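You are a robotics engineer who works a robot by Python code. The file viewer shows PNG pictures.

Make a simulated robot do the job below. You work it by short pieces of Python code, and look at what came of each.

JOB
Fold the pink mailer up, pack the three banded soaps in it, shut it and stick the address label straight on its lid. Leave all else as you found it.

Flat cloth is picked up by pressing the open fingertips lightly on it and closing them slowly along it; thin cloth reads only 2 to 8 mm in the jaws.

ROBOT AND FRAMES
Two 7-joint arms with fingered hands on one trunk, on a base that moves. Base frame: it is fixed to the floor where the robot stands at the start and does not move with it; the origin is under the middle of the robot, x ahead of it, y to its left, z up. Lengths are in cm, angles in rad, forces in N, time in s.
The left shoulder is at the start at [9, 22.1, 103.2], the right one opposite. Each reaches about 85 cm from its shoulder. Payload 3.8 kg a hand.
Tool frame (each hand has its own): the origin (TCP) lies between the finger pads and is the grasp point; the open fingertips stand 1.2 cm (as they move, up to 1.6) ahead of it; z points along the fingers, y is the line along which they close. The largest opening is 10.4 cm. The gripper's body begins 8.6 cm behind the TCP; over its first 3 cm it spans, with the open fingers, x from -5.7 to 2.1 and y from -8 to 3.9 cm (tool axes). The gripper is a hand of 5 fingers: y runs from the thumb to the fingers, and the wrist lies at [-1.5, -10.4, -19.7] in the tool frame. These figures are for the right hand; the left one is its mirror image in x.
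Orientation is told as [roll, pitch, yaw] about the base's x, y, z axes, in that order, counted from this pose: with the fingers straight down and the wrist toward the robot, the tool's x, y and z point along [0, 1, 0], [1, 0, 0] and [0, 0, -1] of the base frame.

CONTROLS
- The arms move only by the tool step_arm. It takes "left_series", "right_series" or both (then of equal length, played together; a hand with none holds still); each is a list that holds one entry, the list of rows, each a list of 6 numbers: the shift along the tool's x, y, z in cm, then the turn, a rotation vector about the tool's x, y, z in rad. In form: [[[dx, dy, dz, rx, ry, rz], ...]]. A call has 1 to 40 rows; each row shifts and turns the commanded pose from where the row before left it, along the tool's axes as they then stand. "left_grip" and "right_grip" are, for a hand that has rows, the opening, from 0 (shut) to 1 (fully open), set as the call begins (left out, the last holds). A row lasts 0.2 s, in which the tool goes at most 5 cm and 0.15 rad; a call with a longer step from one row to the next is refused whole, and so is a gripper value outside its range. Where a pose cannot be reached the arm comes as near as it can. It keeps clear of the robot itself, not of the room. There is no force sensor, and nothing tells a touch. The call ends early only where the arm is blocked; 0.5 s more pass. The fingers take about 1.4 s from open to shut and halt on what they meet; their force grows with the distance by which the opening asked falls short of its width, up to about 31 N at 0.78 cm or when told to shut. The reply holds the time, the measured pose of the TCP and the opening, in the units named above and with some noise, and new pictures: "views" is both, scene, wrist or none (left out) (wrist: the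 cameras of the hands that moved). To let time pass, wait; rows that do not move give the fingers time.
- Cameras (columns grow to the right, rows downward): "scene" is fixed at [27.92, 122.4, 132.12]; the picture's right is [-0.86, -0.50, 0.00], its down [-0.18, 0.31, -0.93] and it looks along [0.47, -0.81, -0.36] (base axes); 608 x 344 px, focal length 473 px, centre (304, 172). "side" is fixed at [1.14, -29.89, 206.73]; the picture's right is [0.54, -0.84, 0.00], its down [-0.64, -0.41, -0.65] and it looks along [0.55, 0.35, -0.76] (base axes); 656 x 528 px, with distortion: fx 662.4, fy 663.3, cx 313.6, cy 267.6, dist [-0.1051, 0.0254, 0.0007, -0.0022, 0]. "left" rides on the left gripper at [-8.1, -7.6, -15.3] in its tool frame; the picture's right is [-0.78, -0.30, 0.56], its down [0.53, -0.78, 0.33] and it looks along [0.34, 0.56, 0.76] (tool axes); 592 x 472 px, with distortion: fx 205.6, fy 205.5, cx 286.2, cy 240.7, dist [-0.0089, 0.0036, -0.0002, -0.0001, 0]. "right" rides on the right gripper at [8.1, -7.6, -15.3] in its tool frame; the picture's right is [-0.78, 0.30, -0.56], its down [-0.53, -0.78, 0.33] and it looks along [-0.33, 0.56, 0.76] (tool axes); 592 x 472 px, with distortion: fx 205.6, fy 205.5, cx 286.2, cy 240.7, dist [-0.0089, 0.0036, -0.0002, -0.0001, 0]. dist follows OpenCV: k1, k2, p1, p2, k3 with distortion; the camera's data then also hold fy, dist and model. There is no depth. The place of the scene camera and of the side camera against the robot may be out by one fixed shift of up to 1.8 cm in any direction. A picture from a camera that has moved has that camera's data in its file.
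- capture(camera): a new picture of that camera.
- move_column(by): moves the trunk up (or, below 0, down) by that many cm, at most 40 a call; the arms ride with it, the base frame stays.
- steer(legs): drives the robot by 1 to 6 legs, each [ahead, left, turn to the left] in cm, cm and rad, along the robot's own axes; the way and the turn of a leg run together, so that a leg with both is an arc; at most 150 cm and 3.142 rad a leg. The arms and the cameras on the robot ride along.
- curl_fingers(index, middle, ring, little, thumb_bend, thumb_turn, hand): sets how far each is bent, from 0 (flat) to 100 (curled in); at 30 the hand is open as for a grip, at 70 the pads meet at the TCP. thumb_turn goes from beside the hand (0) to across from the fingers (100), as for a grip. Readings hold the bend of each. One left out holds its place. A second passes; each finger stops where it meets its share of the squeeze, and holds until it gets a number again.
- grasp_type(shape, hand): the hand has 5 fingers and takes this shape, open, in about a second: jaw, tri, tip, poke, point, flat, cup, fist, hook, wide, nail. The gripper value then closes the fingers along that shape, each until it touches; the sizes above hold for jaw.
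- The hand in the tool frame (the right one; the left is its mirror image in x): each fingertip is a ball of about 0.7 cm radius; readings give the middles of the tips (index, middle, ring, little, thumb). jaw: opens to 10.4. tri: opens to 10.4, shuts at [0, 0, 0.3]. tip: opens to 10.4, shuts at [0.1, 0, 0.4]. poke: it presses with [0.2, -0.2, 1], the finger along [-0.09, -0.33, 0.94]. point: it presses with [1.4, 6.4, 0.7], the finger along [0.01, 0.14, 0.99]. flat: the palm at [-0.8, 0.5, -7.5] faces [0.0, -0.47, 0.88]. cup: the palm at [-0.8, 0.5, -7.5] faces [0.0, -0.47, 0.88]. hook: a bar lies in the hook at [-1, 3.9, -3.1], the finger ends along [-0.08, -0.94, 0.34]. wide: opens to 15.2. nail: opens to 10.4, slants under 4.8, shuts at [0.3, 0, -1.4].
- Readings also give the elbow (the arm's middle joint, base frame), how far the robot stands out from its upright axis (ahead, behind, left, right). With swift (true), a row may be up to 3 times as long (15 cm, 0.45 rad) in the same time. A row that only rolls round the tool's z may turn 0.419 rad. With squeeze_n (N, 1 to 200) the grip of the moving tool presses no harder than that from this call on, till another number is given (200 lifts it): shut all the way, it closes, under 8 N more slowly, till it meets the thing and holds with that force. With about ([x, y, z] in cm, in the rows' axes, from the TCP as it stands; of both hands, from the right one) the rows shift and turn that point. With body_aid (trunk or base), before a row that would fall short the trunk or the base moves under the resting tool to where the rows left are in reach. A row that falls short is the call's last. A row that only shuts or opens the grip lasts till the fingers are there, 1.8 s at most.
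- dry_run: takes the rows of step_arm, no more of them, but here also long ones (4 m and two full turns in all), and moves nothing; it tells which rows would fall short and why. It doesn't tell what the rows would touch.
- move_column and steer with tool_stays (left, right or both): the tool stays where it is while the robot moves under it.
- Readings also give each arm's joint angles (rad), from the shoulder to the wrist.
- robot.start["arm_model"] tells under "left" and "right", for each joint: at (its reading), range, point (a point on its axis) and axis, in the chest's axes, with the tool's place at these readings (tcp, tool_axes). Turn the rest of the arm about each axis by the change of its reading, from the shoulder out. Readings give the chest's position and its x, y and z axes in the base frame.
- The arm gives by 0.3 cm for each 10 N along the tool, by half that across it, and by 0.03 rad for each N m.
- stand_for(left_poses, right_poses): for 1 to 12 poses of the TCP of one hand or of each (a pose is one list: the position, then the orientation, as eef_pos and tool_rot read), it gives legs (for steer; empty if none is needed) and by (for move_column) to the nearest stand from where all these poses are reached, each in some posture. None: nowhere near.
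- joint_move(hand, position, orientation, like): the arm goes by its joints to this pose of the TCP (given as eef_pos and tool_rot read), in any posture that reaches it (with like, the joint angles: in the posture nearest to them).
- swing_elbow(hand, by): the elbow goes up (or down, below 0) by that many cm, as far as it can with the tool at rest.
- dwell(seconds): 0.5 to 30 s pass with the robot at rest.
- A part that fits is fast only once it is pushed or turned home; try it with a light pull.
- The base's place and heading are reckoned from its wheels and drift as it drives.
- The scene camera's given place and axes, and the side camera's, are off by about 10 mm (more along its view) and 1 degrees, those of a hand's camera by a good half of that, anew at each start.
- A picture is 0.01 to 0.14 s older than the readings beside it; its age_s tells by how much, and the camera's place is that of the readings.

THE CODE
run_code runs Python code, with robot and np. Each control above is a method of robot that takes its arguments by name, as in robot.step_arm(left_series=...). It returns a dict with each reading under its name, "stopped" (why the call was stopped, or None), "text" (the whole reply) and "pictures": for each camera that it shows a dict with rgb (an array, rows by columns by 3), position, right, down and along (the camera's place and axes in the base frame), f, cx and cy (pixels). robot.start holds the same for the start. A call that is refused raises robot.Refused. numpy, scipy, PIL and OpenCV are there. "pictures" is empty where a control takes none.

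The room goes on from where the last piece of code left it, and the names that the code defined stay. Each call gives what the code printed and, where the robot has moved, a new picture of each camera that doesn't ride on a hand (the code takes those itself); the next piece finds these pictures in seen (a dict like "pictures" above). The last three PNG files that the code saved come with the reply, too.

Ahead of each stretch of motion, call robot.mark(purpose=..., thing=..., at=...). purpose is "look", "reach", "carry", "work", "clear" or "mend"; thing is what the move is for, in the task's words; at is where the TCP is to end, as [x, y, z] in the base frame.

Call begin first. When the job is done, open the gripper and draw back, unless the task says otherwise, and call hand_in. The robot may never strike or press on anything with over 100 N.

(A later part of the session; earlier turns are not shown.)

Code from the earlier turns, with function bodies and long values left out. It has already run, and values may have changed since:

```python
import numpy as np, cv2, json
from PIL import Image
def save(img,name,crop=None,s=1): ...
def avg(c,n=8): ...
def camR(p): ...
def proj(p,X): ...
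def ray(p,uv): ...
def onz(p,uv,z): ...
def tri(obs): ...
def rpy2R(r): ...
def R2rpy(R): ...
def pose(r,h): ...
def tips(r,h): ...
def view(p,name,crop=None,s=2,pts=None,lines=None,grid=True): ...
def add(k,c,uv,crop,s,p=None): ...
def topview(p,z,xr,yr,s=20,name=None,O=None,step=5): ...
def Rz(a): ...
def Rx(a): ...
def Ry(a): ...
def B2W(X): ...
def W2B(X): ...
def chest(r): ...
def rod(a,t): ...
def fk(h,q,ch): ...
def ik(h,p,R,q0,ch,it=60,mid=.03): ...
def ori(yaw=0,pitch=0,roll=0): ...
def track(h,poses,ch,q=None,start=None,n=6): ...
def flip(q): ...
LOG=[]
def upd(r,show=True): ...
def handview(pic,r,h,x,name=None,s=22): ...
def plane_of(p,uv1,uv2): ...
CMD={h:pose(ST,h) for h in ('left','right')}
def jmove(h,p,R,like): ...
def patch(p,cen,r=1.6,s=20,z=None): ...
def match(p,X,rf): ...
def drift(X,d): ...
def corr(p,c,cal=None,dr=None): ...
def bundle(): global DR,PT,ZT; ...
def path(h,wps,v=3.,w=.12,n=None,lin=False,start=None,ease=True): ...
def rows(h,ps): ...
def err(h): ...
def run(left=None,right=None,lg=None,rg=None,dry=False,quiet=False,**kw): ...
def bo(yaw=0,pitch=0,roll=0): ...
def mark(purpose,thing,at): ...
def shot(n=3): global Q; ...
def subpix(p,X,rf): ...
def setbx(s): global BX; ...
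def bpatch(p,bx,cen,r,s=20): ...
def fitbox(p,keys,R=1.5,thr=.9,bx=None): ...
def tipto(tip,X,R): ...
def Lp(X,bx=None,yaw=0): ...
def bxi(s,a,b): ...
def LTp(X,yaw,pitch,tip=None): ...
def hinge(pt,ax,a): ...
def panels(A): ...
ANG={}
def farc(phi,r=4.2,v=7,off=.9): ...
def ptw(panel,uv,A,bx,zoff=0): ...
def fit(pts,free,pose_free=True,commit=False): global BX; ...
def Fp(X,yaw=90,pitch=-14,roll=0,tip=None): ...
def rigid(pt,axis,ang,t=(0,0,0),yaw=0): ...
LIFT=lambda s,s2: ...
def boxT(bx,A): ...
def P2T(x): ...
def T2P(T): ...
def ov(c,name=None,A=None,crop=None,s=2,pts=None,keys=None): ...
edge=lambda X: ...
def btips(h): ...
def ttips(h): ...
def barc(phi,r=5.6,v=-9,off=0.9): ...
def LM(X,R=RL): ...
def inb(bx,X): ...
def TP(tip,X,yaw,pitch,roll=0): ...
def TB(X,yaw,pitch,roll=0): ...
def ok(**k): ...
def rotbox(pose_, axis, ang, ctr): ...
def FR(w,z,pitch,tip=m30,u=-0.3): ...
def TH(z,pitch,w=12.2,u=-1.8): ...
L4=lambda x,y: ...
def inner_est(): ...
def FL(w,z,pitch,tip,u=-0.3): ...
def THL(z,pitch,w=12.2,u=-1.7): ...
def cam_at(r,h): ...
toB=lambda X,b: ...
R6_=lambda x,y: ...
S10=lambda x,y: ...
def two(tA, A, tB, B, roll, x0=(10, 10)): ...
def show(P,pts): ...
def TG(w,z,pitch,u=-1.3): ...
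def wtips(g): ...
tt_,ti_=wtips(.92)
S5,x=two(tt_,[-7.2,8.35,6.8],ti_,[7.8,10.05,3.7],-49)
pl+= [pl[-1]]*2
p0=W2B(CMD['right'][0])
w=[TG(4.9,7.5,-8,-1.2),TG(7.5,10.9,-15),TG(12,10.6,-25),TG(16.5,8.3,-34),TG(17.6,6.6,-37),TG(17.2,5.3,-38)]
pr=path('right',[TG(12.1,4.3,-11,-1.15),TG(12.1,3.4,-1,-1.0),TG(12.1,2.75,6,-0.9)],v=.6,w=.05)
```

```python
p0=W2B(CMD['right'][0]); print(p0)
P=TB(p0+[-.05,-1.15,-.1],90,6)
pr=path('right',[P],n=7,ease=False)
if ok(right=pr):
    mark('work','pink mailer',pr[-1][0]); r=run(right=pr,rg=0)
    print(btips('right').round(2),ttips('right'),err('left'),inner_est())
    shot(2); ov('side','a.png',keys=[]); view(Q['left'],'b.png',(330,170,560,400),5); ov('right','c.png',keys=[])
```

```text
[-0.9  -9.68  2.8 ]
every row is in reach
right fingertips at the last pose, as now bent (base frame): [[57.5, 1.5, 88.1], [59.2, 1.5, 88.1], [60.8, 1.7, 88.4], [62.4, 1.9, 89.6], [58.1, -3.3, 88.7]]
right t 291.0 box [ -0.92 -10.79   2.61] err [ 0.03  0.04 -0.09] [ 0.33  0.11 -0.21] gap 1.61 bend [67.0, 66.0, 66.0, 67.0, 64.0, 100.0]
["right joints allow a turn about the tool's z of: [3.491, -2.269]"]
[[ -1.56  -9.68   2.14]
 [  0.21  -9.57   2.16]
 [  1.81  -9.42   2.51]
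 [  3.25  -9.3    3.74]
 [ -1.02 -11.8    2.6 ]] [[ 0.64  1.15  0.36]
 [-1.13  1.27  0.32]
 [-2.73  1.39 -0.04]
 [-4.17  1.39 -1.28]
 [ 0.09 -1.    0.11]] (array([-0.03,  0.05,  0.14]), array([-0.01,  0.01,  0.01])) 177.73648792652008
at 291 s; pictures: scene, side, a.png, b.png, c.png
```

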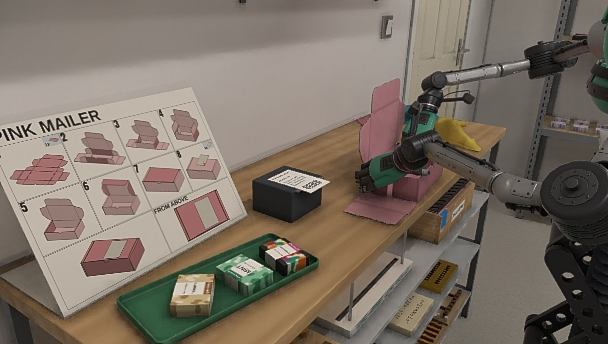

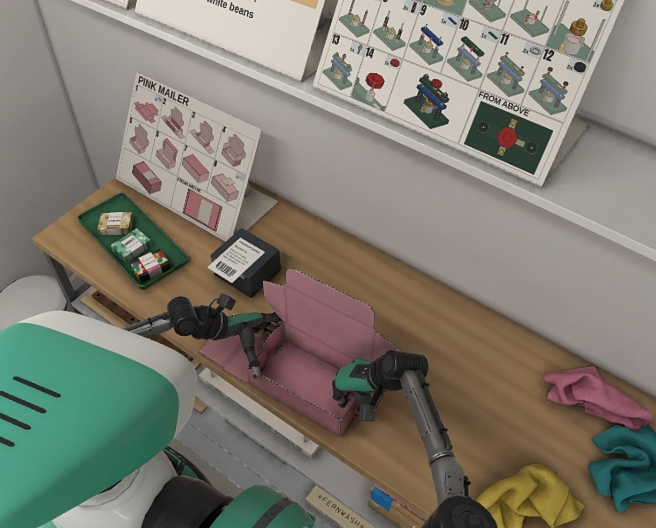

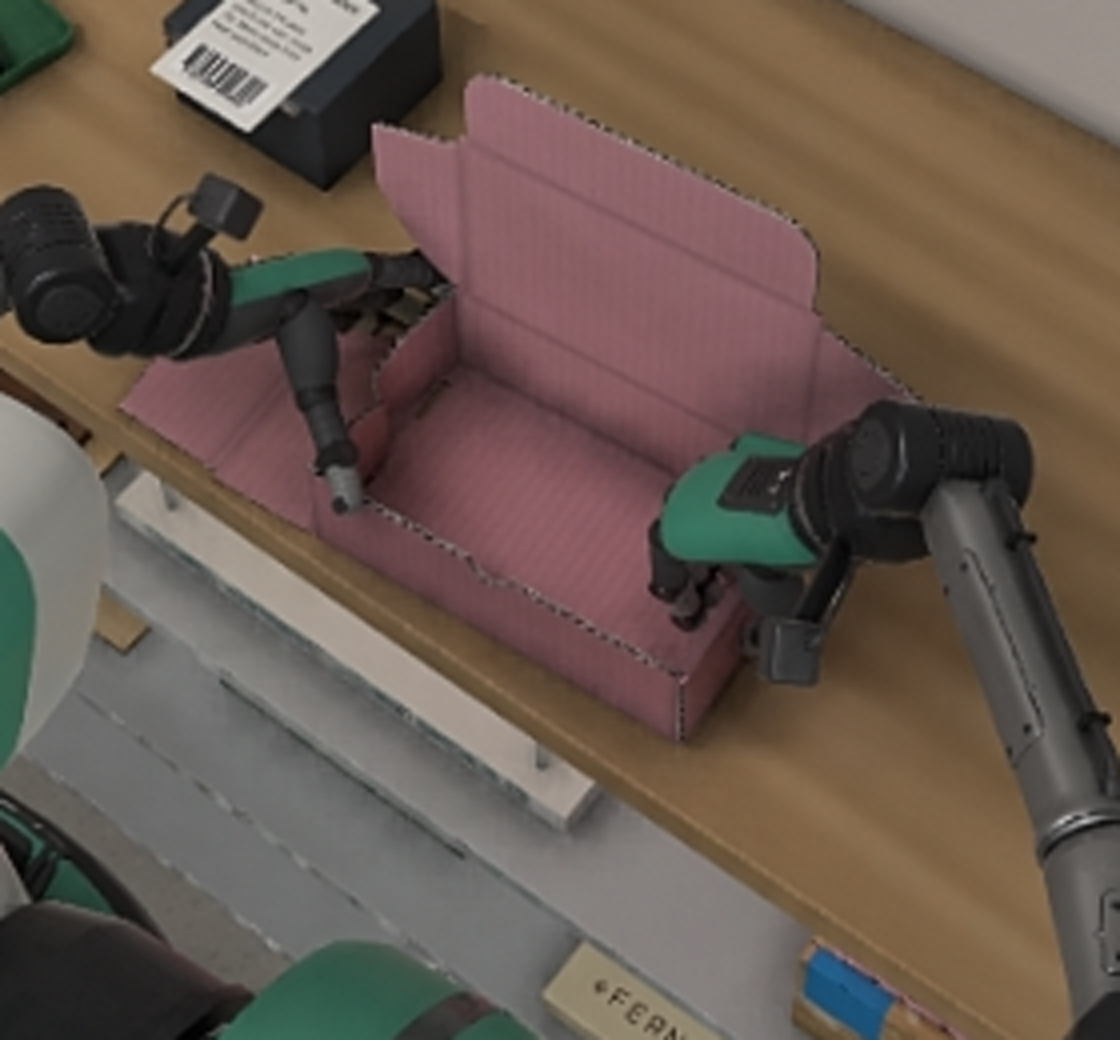

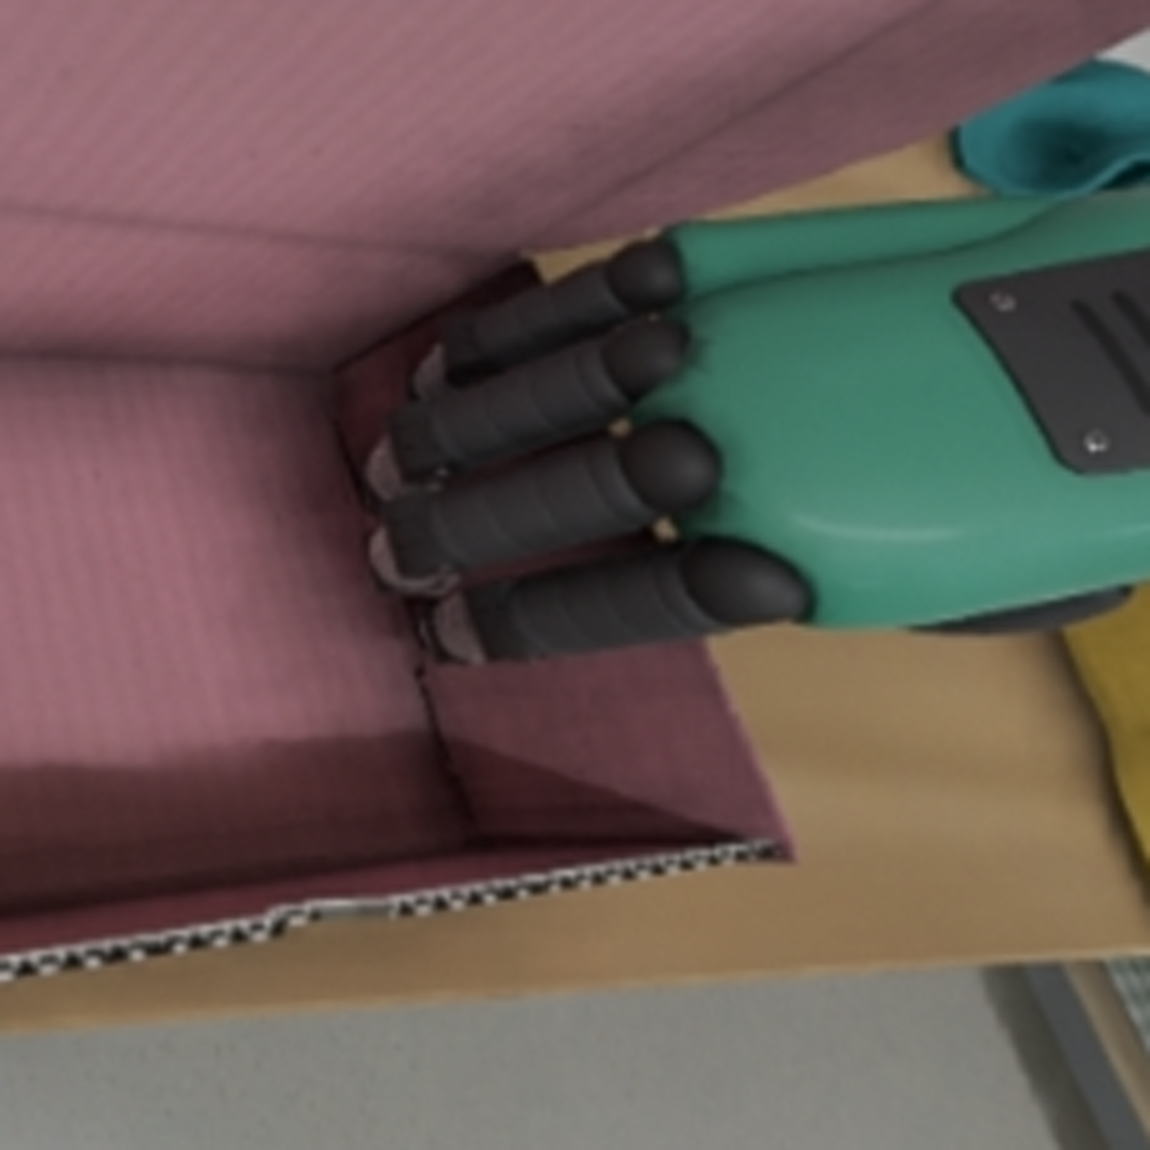

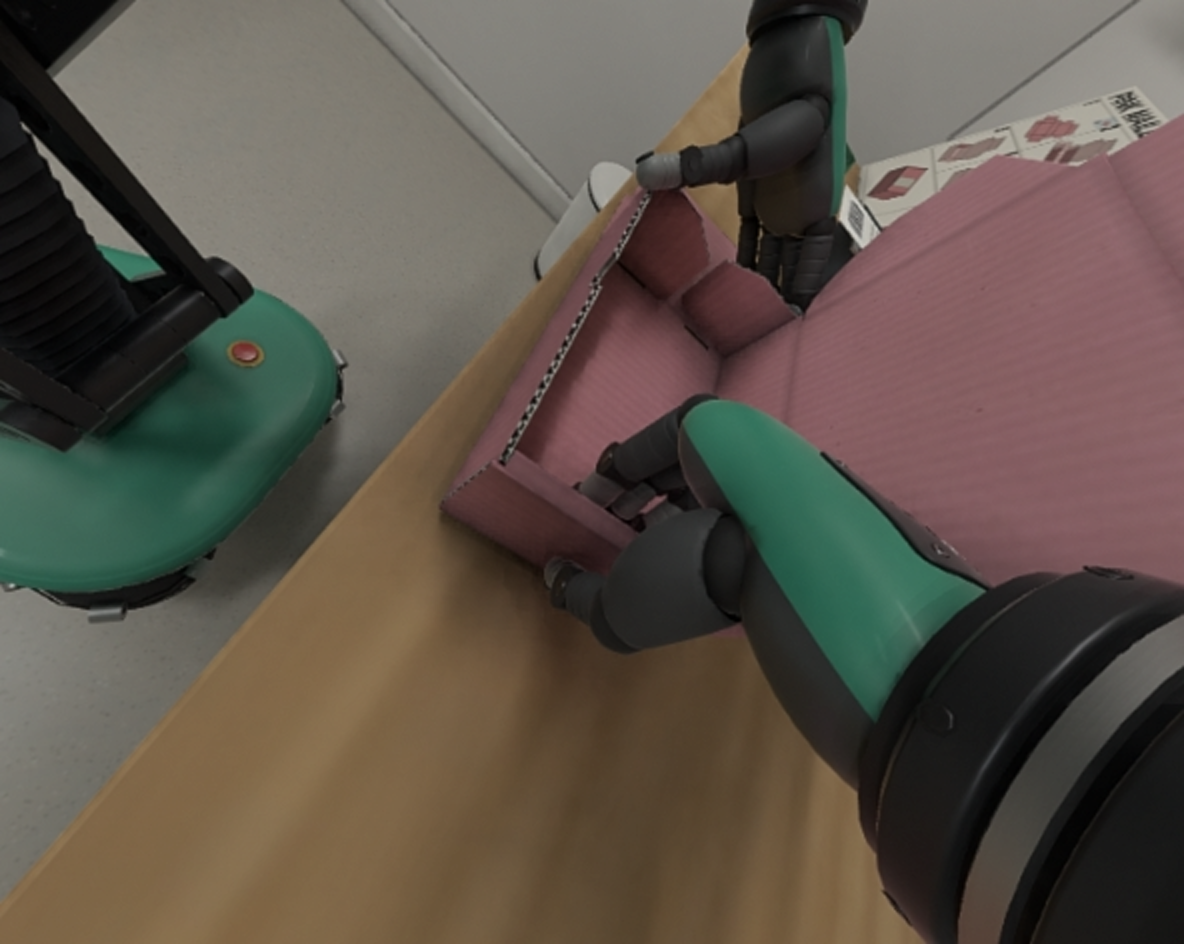

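```python
shot(8)
def enh(c,crop,s,name=None,g=.55):
    im=Q[c]['rgb'][crop[1]:crop[3],crop[0]:crop[2]].astype(float); im=(im/im.max())**g*255
    im=cv2.resize(im.astype(np.uint8),None,fx=s,fy=s,interpolation=cv2.INTER_CUBIC)
    if name: Image.fromarray(im).save(name)
    return im
enh('left',(385,230,455,350),9,'a.png')
print((proj(Q['left'],[B2W([-4.6,-10.5,.3]),B2W([-2.4,-10.5,.3]),B2W([2.4,-10.5,.3]),B2W([4.6,-10.5,.3])])-[385,230])*9)
r=upd(robot.capture(camera='left')); print(r['time'],r['right_finger_gap'],ttips('right'),btips('right').round(2))
```

```text
[[323.41 846.26]
 [269.19 684.54]
 [162.39 366.33]
 [118.03 234.39]]
Traceback (most recent call last):
  File "code178", line 10, in <module>
    r=upd(robot.capture(camera='left')); print(r['time'],r['right_finger_gap'],ttips('right'),btips('right').round(2))
                                               ~^^^^^^^^
KeyError: 'time'
at 292 s; pictures: a.png
```

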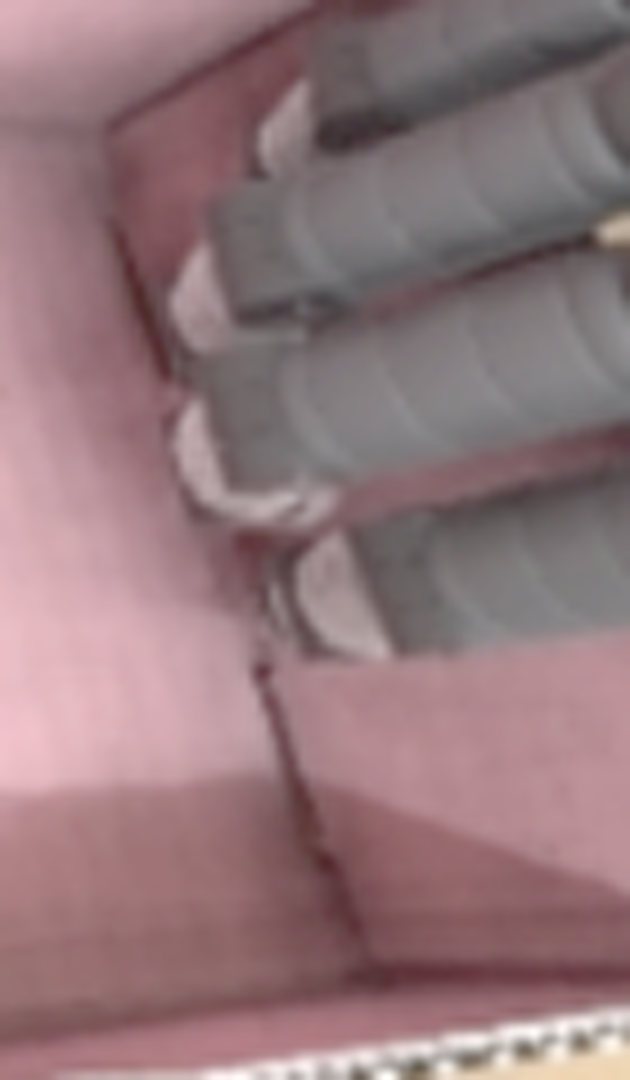

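```python
if 'time' not in LOG[-1]: LOG.pop()
ST=LOG[-1]; print(ST['time'])
old=enh('left',(385,230,455,350),9)
p0=W2B(CMD['right'][0]); print(p0)
P=TB(p0+[0,-.08,-1.0],90,7)
pr=[CMD['right']]*2+path('right',[P],n=4,ease=False); pr+=[pr[-1]]*2
if ok(right=pr):
    mark('work','pink mailer',pr[-1][0]); r=run(right=pr)
    print(btips('right').round(2),ttips('right'),err('left'),inner_est())
    shot(8); ov('side','a.png',keys=[]); Image.fromarray(np.concatenate([old,enh('left',(385,230,455,350),9)],1)).save('b.png'); ov('right','c.png',keys=[])
```

```text
291.0
[ -0.95 -10.83   2.7 ]
every row is in reach
right fingertips at the last pose, as now bent (base frame): [[57.5, 0.2, 87.3], [59.2, 0.3, 87.3], [60.9, 0.3, 87.7], [62.3, 0.3, 88.8], [58.0, -1.8, 87.7]]
right t 293.6 box [ -1.   -10.66   2.55] err [-0.05  0.25  0.85] [ 0.47 -0.29  0.01] gap 0.88 bend [70.0, 69.0, 69.0, 70.0, 66.0, 100.0]
["right joints allow a turn about the tool's z of: [2.618, -2.269]"]
[[ -1.62  -9.78   2.14]
 [  0.08  -9.64   2.25]
 [  1.68  -9.64   2.52]
 [  3.22  -9.62   3.65]
 [ -1.06 -11.52   2.58]] [[ 0.62  0.92  0.3 ]
 [-1.08  1.05  0.19]
 [-2.68  1.02 -0.07]
 [-4.23  0.91 -1.19]
 [ 0.06 -0.85  0.07]] (array([-0.11,  0.1 ,  0.18]), array([-0.  ,  0.01,  0.  ])) 178.6536549495887
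at 294 s; pictures: scene, side, a.png, b.png, c.png
```

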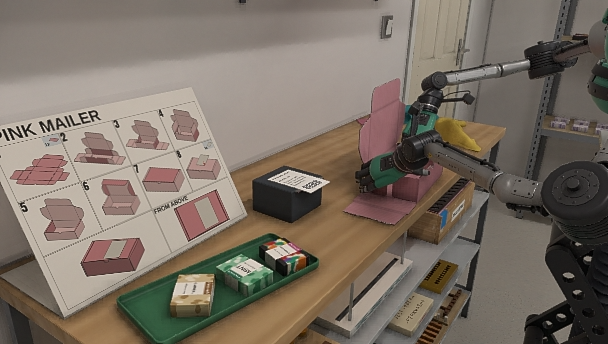

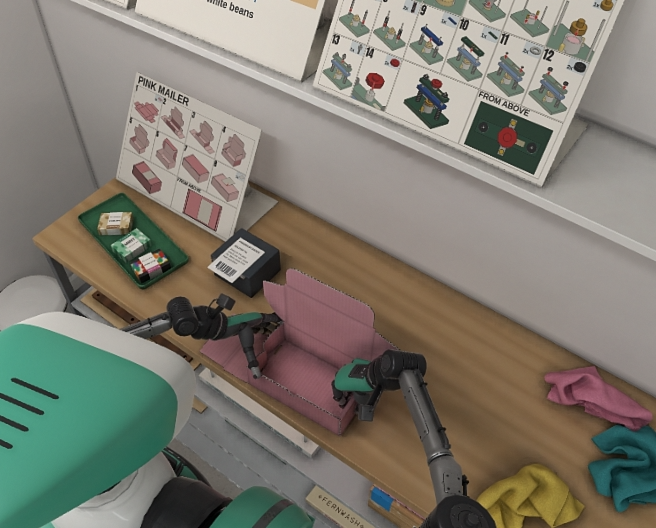

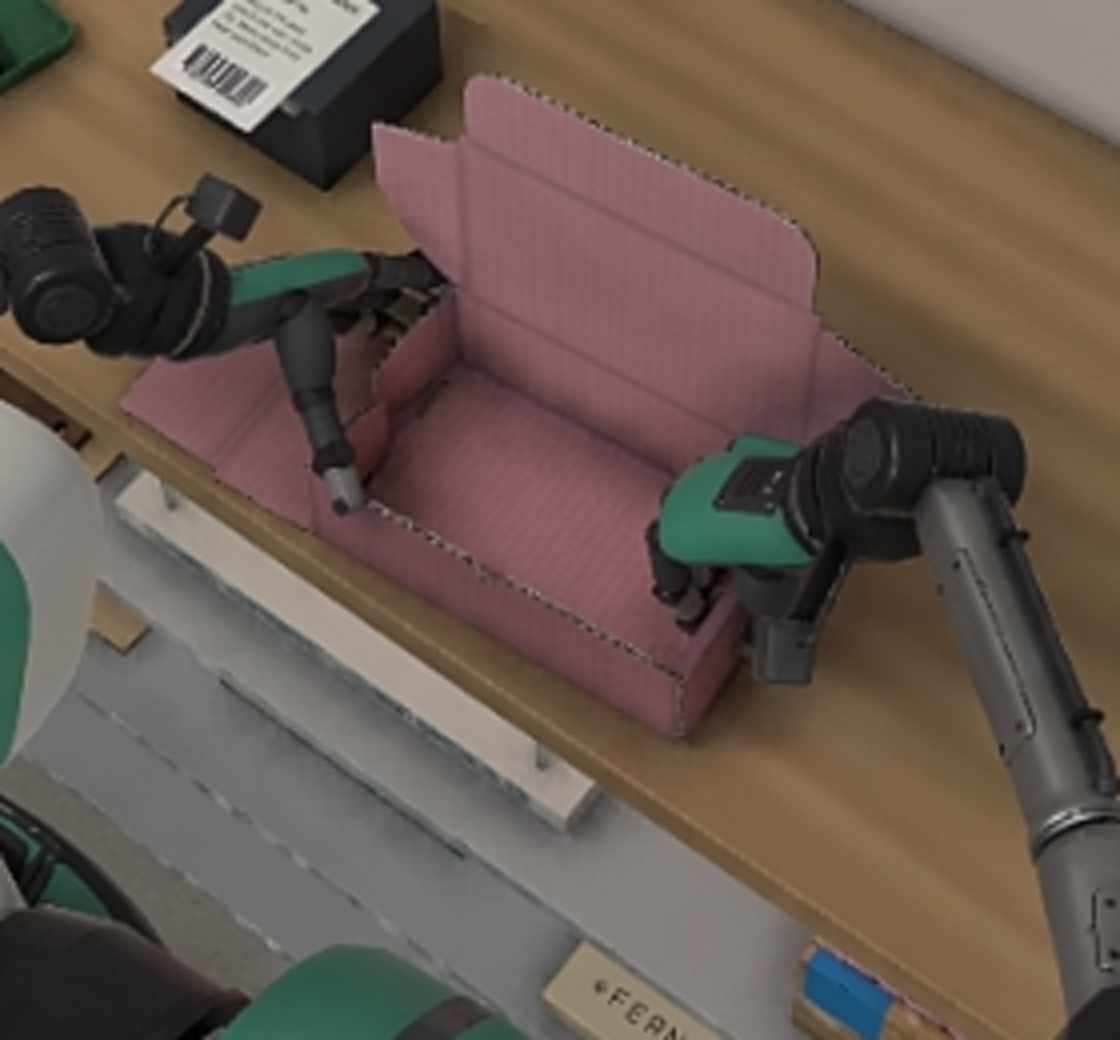

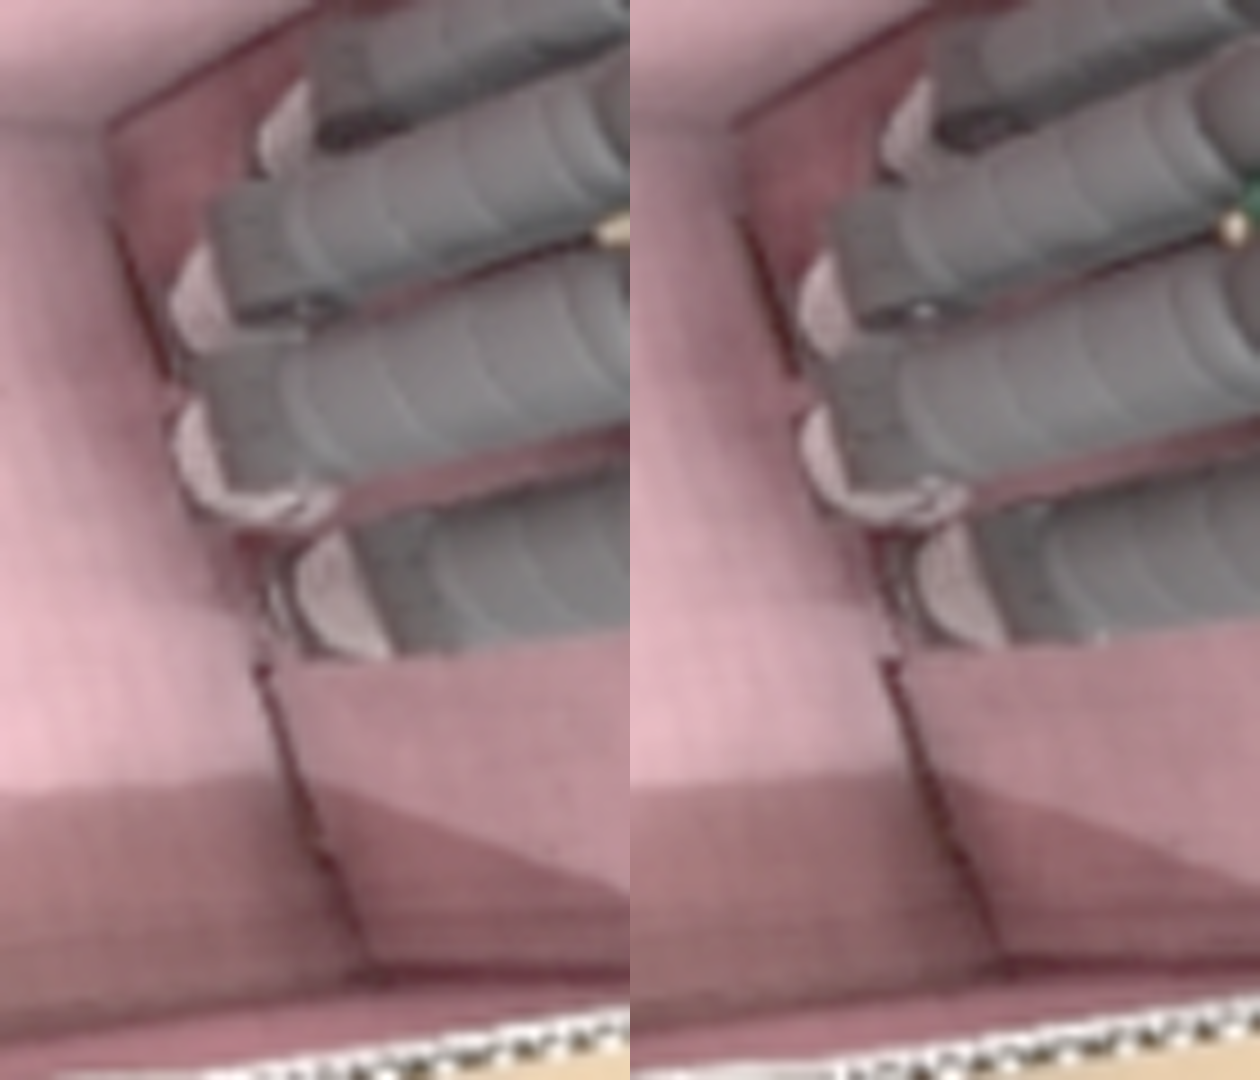

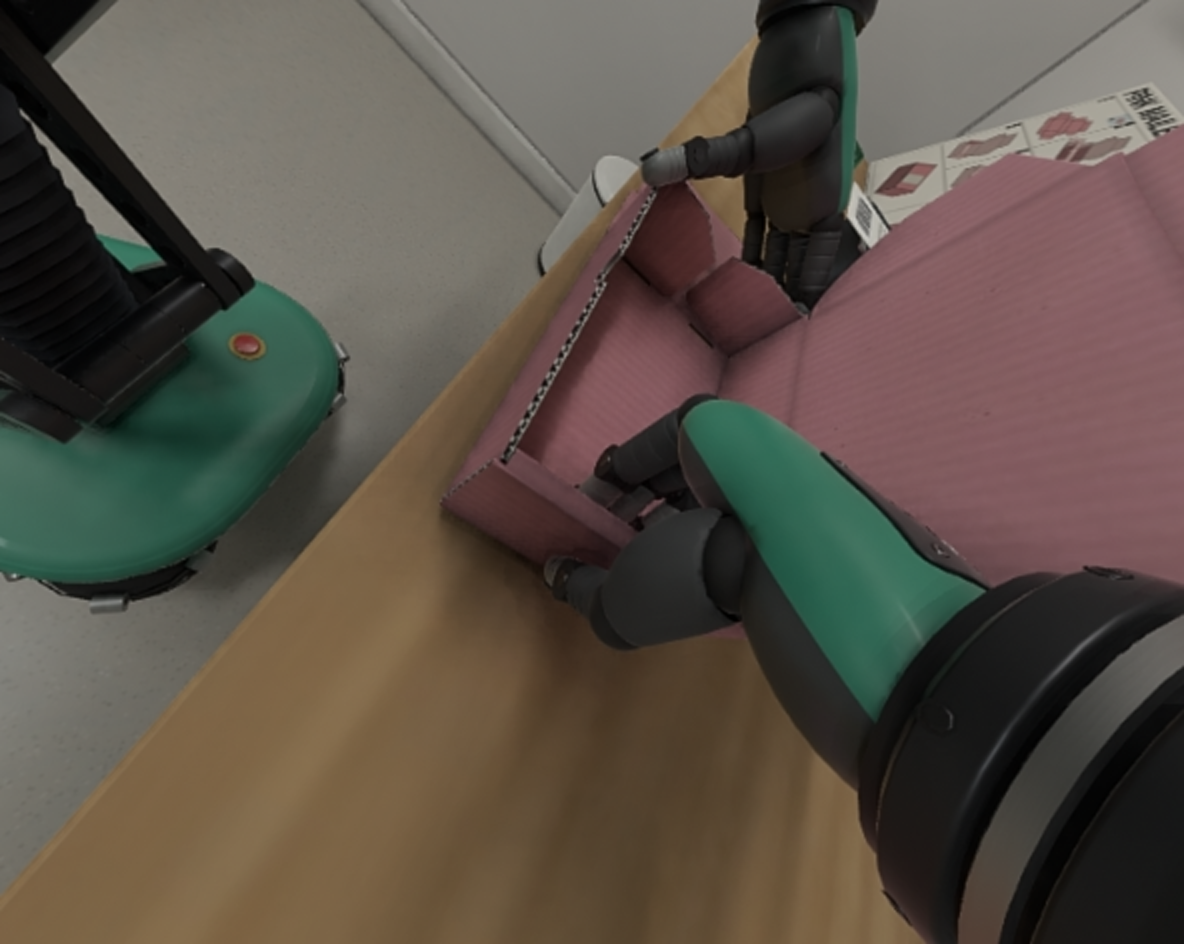

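```python
old=enh('left',(385,230,455,350),9)
P=TB([-.98,-10.7,2.65],90,7)
pr=path('right',[P],n=2,ease=False); pr+=[pr[-1]]*5
if ok(right=pr):
    mark('work','pink mailer',pr[-1][0]); r=run(right=pr,rg=.17)
    print(btips('right').round(2),ttips('right'),err('left'),inner_est())
    shot(8); ov('side','a.png',keys=[]); Image.fromarray(np.concatenate([old,enh('left',(385,230,455,350),9)],1)).save('b.png'); ov('right','c.png',keys=[])
```

```text
every row is in reach
right fingertips at the last pose, as now bent (base frame): [[57.5, 0.2, 88.3], [59.2, 0.3, 88.3], [60.8, 0.3, 88.6], [62.4, 0.4, 89.7], [58.0, -1.6, 88.7]]
right t 295.6 box [ -1.15 -10.65   2.6 ] err [-0.17  0.06 -0.05] [ 0.18  0.11 -0.04] gap 2.97 bend [59.0, 59.0, 60.0, 60.0, 58.0, 100.0]
["right joints allow a turn about the tool's z of: [3.491, -2.269]"]
[[ -1.81  -8.57   1.98]
 [ -0.03  -8.67   2.03]
 [  1.6   -8.57   2.35]
 [  3.13  -8.24   3.55]
 [ -1.18 -12.75   2.64]] [[ 0.66  2.13  0.37]
 [-1.12  2.03  0.33]
 [-2.75  2.09  0.  ]
 [-4.28  2.28 -1.24]
 [ 0.03 -2.09  0.21]] (array([-0.06,  0.06,  0.17]), array([-0.  ,  0.01,  0.  ])) 167.4750682817626
at 296 s; pictures: scene, side, a.png, b.png, c.png
```

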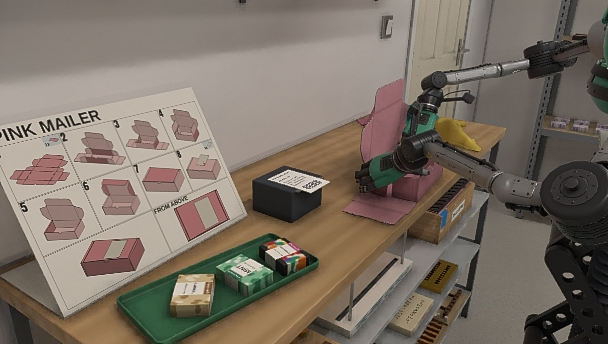

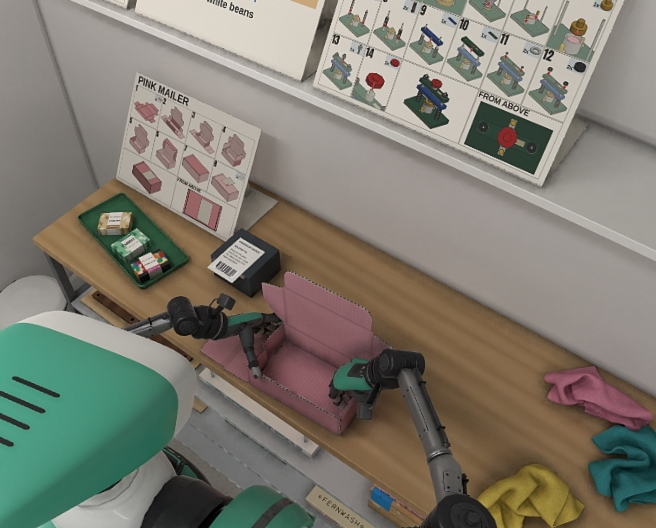

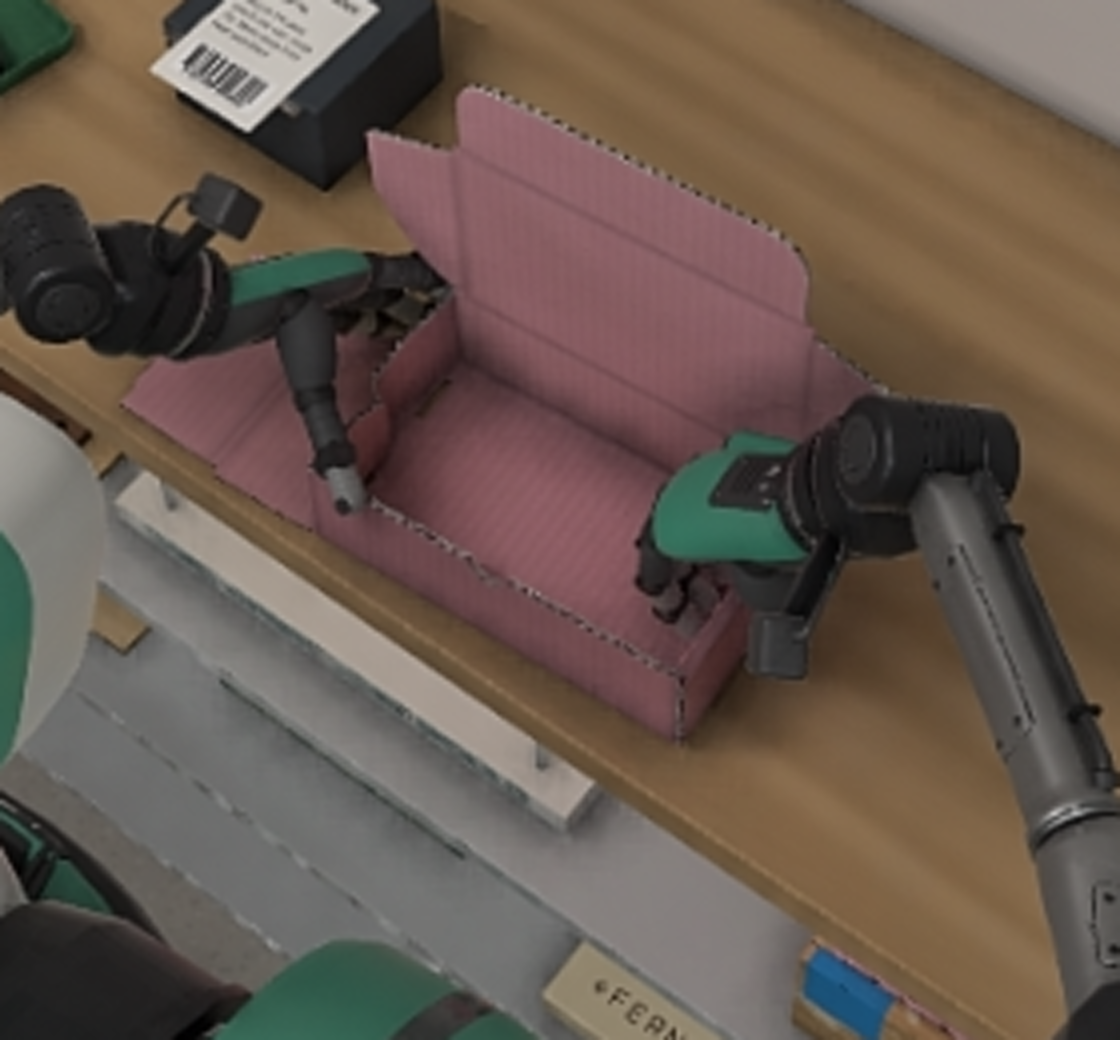

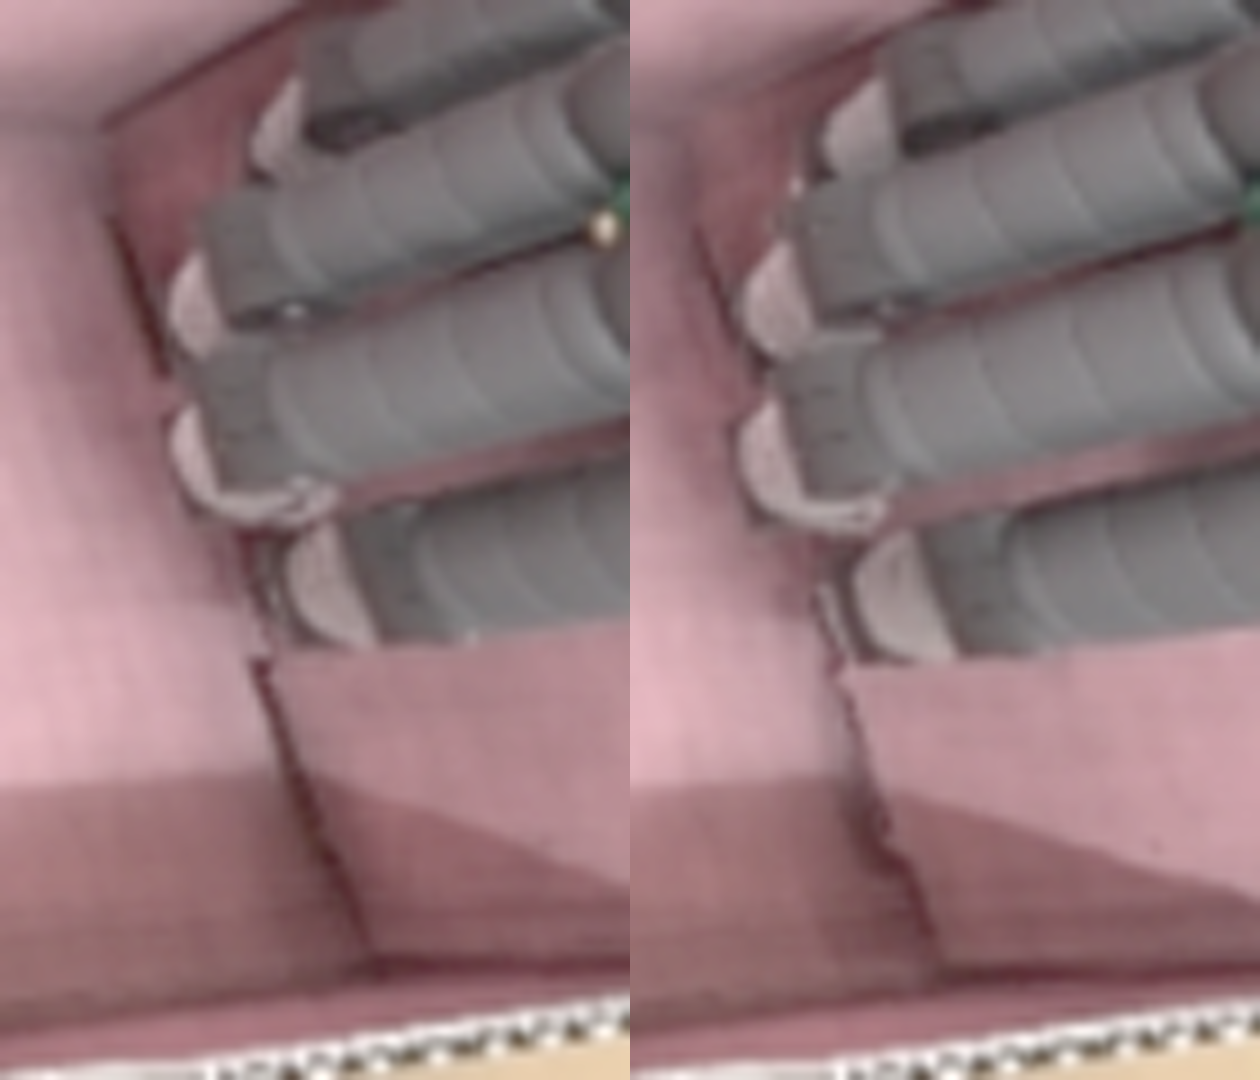

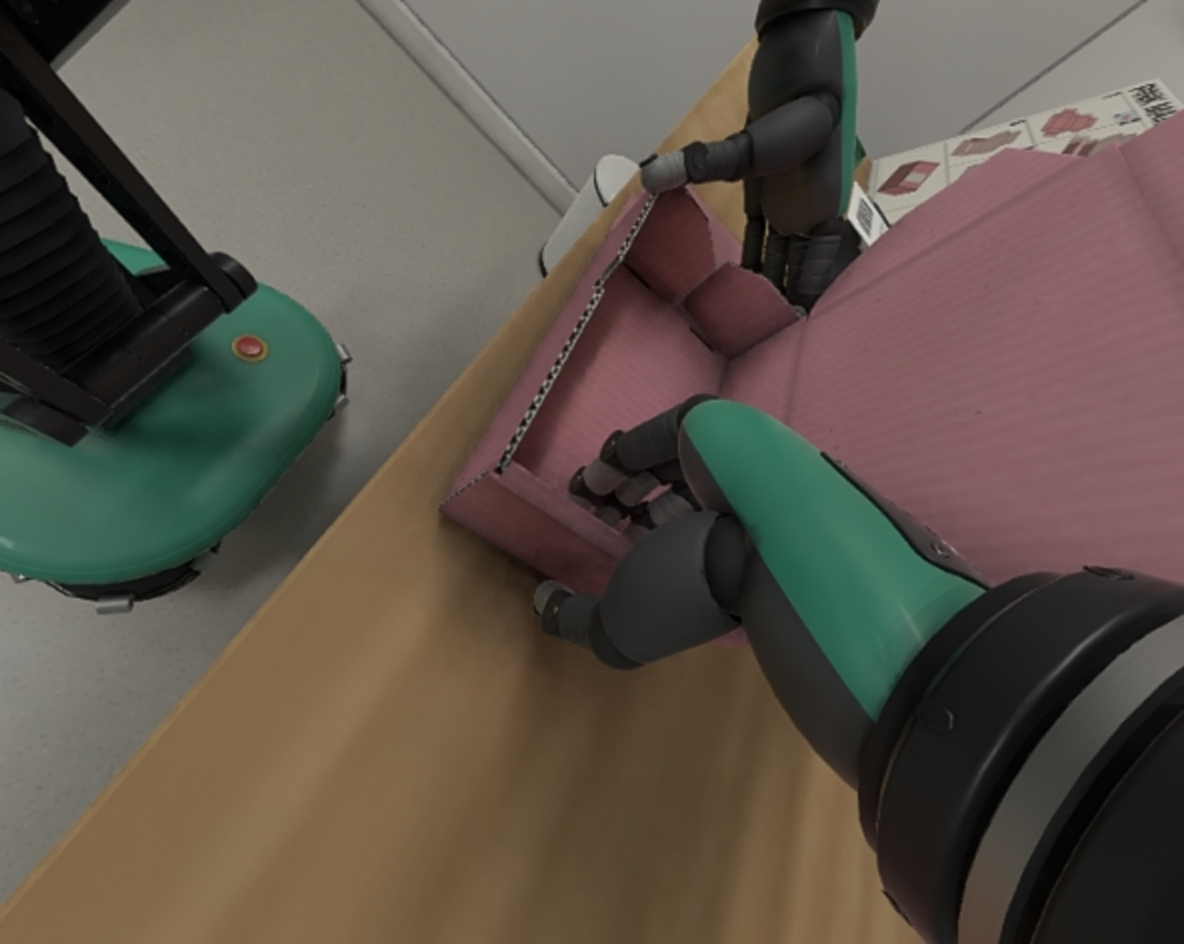

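```python
shot(12)
enh('right',(210,210,330,300),10,'a.png',g=.7)
enh('left',(400,295,500,350),12,'b.png',g=.7)
c=Q['left']; print(W2B(c['position']),W2B(Q['right']['position']))
for X in ([-4.6,-9.2,.3],[-4.6,-9.2,.8],[-4.6,-9.7,.3],[-6.4,-10.6,6.8],[-6.75,-11.2,6.8]): print(X,((proj(c,[B2W(X)])-[400,295])*12).round(),((proj(Q['right'],[B2W(X)])-[210,210])*10).round())
ov('scene','c.png',keys=[])
```

```text
[-4.08 14.28 21.99] [ -8.86 -16.48  18.75]
[-4.6, -9.2, 0.3] [[154. 353.]] [[398. 377.]]
[-4.6, -9.2, 0.8] [[194. 349.]] [[417. 367.]]
[-4.6, -9.7, 0.3] [[190. 348.]] [[374. 420.]]
[-6.4, -10.6, 6.8] [[1028.  520.]] [[440. 205.]]
[-6.75, -11.2, 6.8] [[1097.  560.]] [[352. 249.]]
at 296 s; pictures: a.png, b.png, c.png
```

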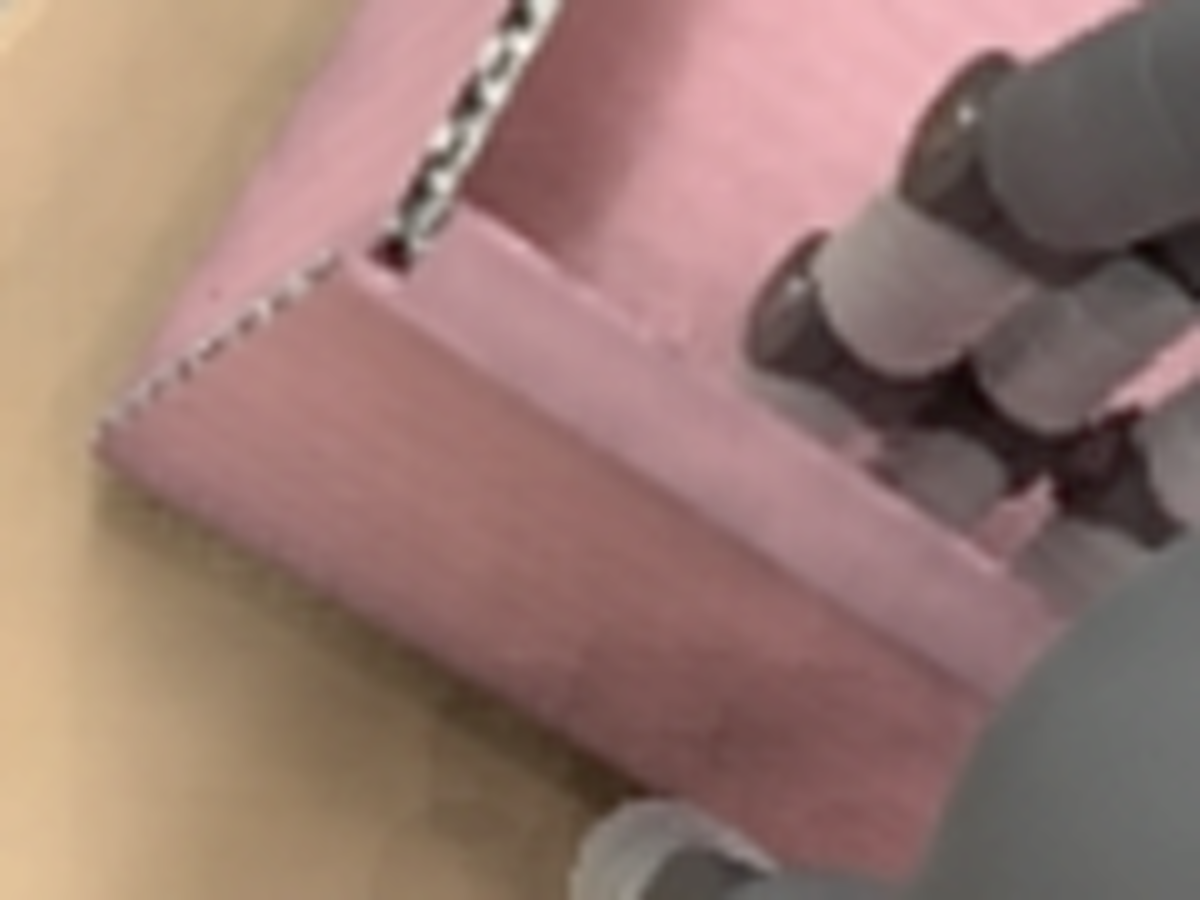

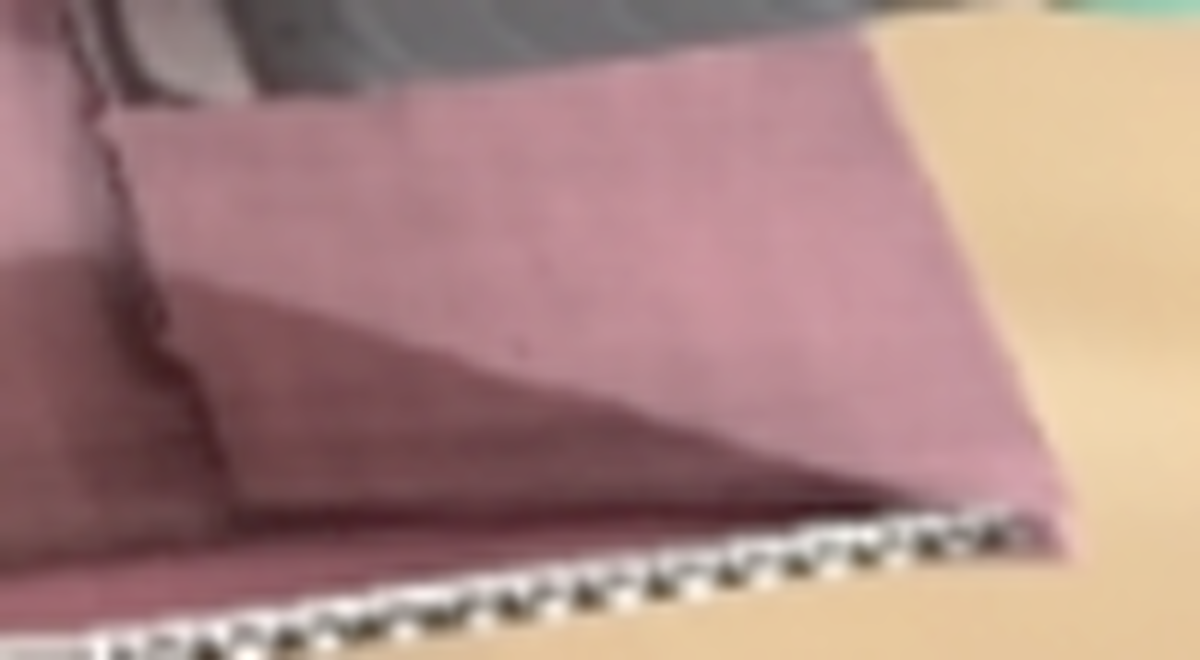

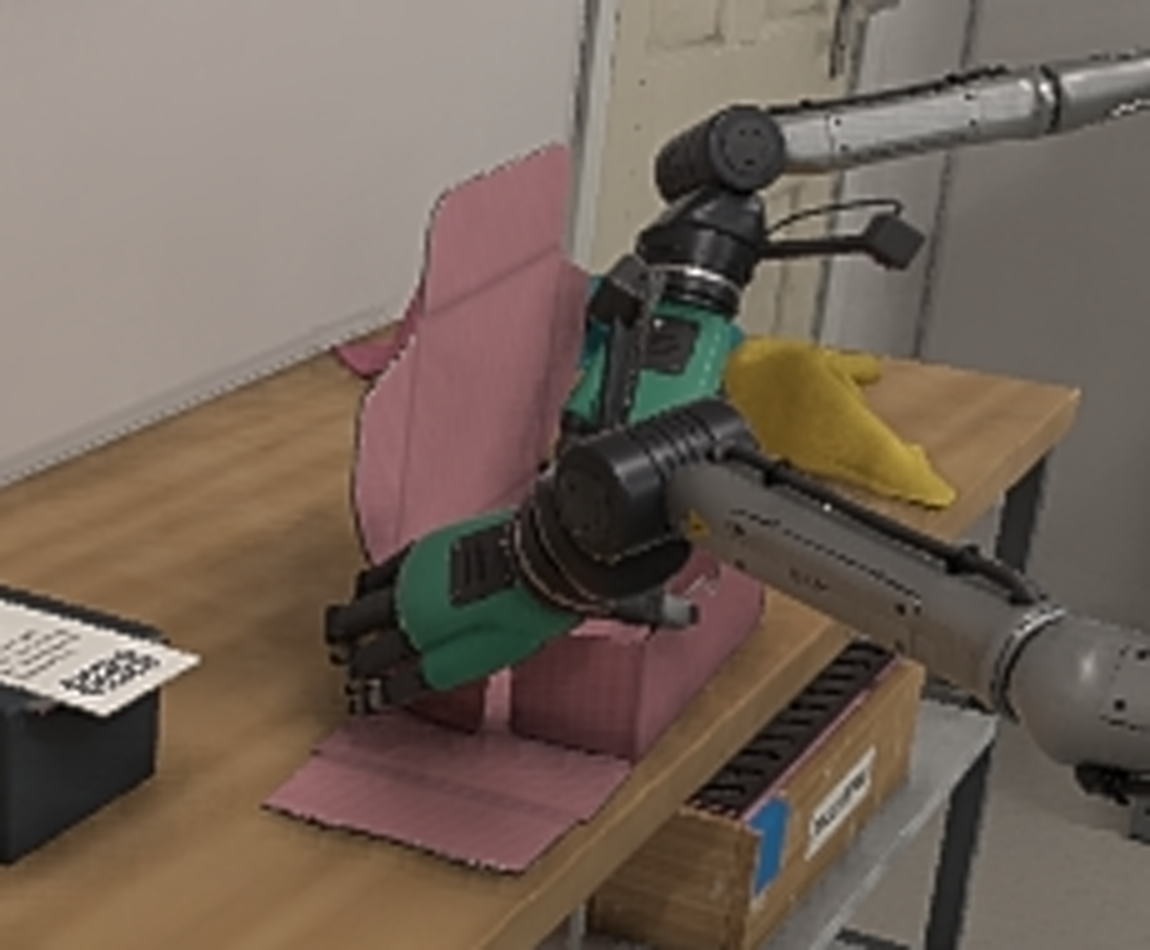

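```python
P=TB([-.55,-10.72,2.55],90,5)
pr=path('right',[P],n=3,ease=False); pr+=[pr[-1]]*5
if ok(right=pr):
    mark('mend','pink mailer',pr[-1][0]); r=run(right=pr,rg=0)
    print(btips('right').round(2),ttips('right'),err('left'),inner_est())
    shot(8); ov('side','a.png'); enh('left',(385,230,500,350),9,'b.png'); enh('right',(210,200,330,300),10,'c.png',g=.7)
# plan of the left hand's press
pt=np.array([-1.4,6.4,.7])
for yaw,pitch,roll in [(-25,0,-12),(-10,0,-15),(-35,0,-5)]:
    P=TP(pt,[-4.8,-10.5,7.0],yaw,pitch,roll); print(yaw,pitch,roll,W2B(P[0])); show(P,[(-1.4,6.3,-7),(1.1,5.5,-5),(5.8,4,-5),(-8.1,-7.6,-15.3),(1.5,-10.4,-19.7)])
    t=robot.dry_run(left_series=[rows('left',[(CMD['left'][0]+[0,3,8],CMD['left'][1]),(P[0]+[0,0,6],P[1]),P])])['text']; print(t[:500])
```

```text
every row is in reach
right fingertips at the last pose, as now bent (base frame): [[57.9, 1.4, 88.0], [59.6, 1.4, 88.0], [61.3, 1.4, 88.4], [62.8, 1.7, 89.6], [58.5, -2.8, 88.6]]
right t 297.6 box [ -0.47 -10.93   2.57] err [ 0.08 -0.21  0.02] [-0.1   0.    0.09] gap 1.36 bend [66.0, 66.0, 66.0, 66.0, 68.0, 100.0]
["right joints allow a turn about the tool's z of: [2.618, -2.094]"]
[[ -1.09  -9.63   2.14]
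 [  0.6   -9.52   2.14]
 [  2.28  -9.42   2.54]
 [  3.82  -9.36   3.66]
 [ -0.59 -11.37   2.61]] [[ 0.62  1.34  0.31]
 [-1.07  1.44  0.3 ]
 [-2.75  1.5  -0.1 ]
 [-4.29  1.46 -1.22]
 [ 0.12 -0.44  0.  ]] (array([0.23, 0.23, 0.06]), array([-0.  ,  0.01,  0.01])) 177.2197792453125
-25 0 -12 [-9.96 -6.42  7.39]
   [[-4.2, -9.0, 14.5], [-4.1, -6.8, 12.1], [-3.5, -2.0, 11.1], [-18.9, -7.5, 24.0], [-17.0, 3.0, 26.4]]
every row is in reach
left fingertips at the last pose, as now bent (base frame): [[55.9, 0.0, 94.3], [56.8, 1.4, 93.9], [57.0, 3.0, 93.5], [57.5, 5.0, 95.1], [42.0, 6.9, 94.3]]
-10 0 -15 [-10.84  -7.88   7.31]
   [[-4.6, -8.5, 14.4], [-5.0, -6.5, 11.9], [-5.7, -1.8, 10.6], [-19.0, -10.4, 24.2], [-19.9, 0.4, 26.0]]
every row is in reach
left fingertips at the last pose, as now bent (base frame): [[55.7, 0.4, 94.2], [56.2, 2.0, 93.8], [56.0, 3.6, 93.3], [56.0, 5.7, 94.8], [40.5, 3.6, 94.2]]
-35 0 -5 [-9.21 -5.64  7.58]
   [[-4.5, -9.9, 14.7], [-3.8, -7.5, 12.5], [-2.4, -2.8, 12.1], [-19.3, -6.8, 23.5], [-15.9, 3.0, 27.1]]
every row is in reach
left fingertips at the last pose, as now bent (base frame): [[55.9, -0.4, 94.4], [57.0, 0.8, 94.2], [57.5, 2.4, 94.0], [58.2, 4.1, 95.9], [43.4, 8.8, 94.5]]
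at 298 s; pictures: scene, side, a.png, b.png, c.png
```

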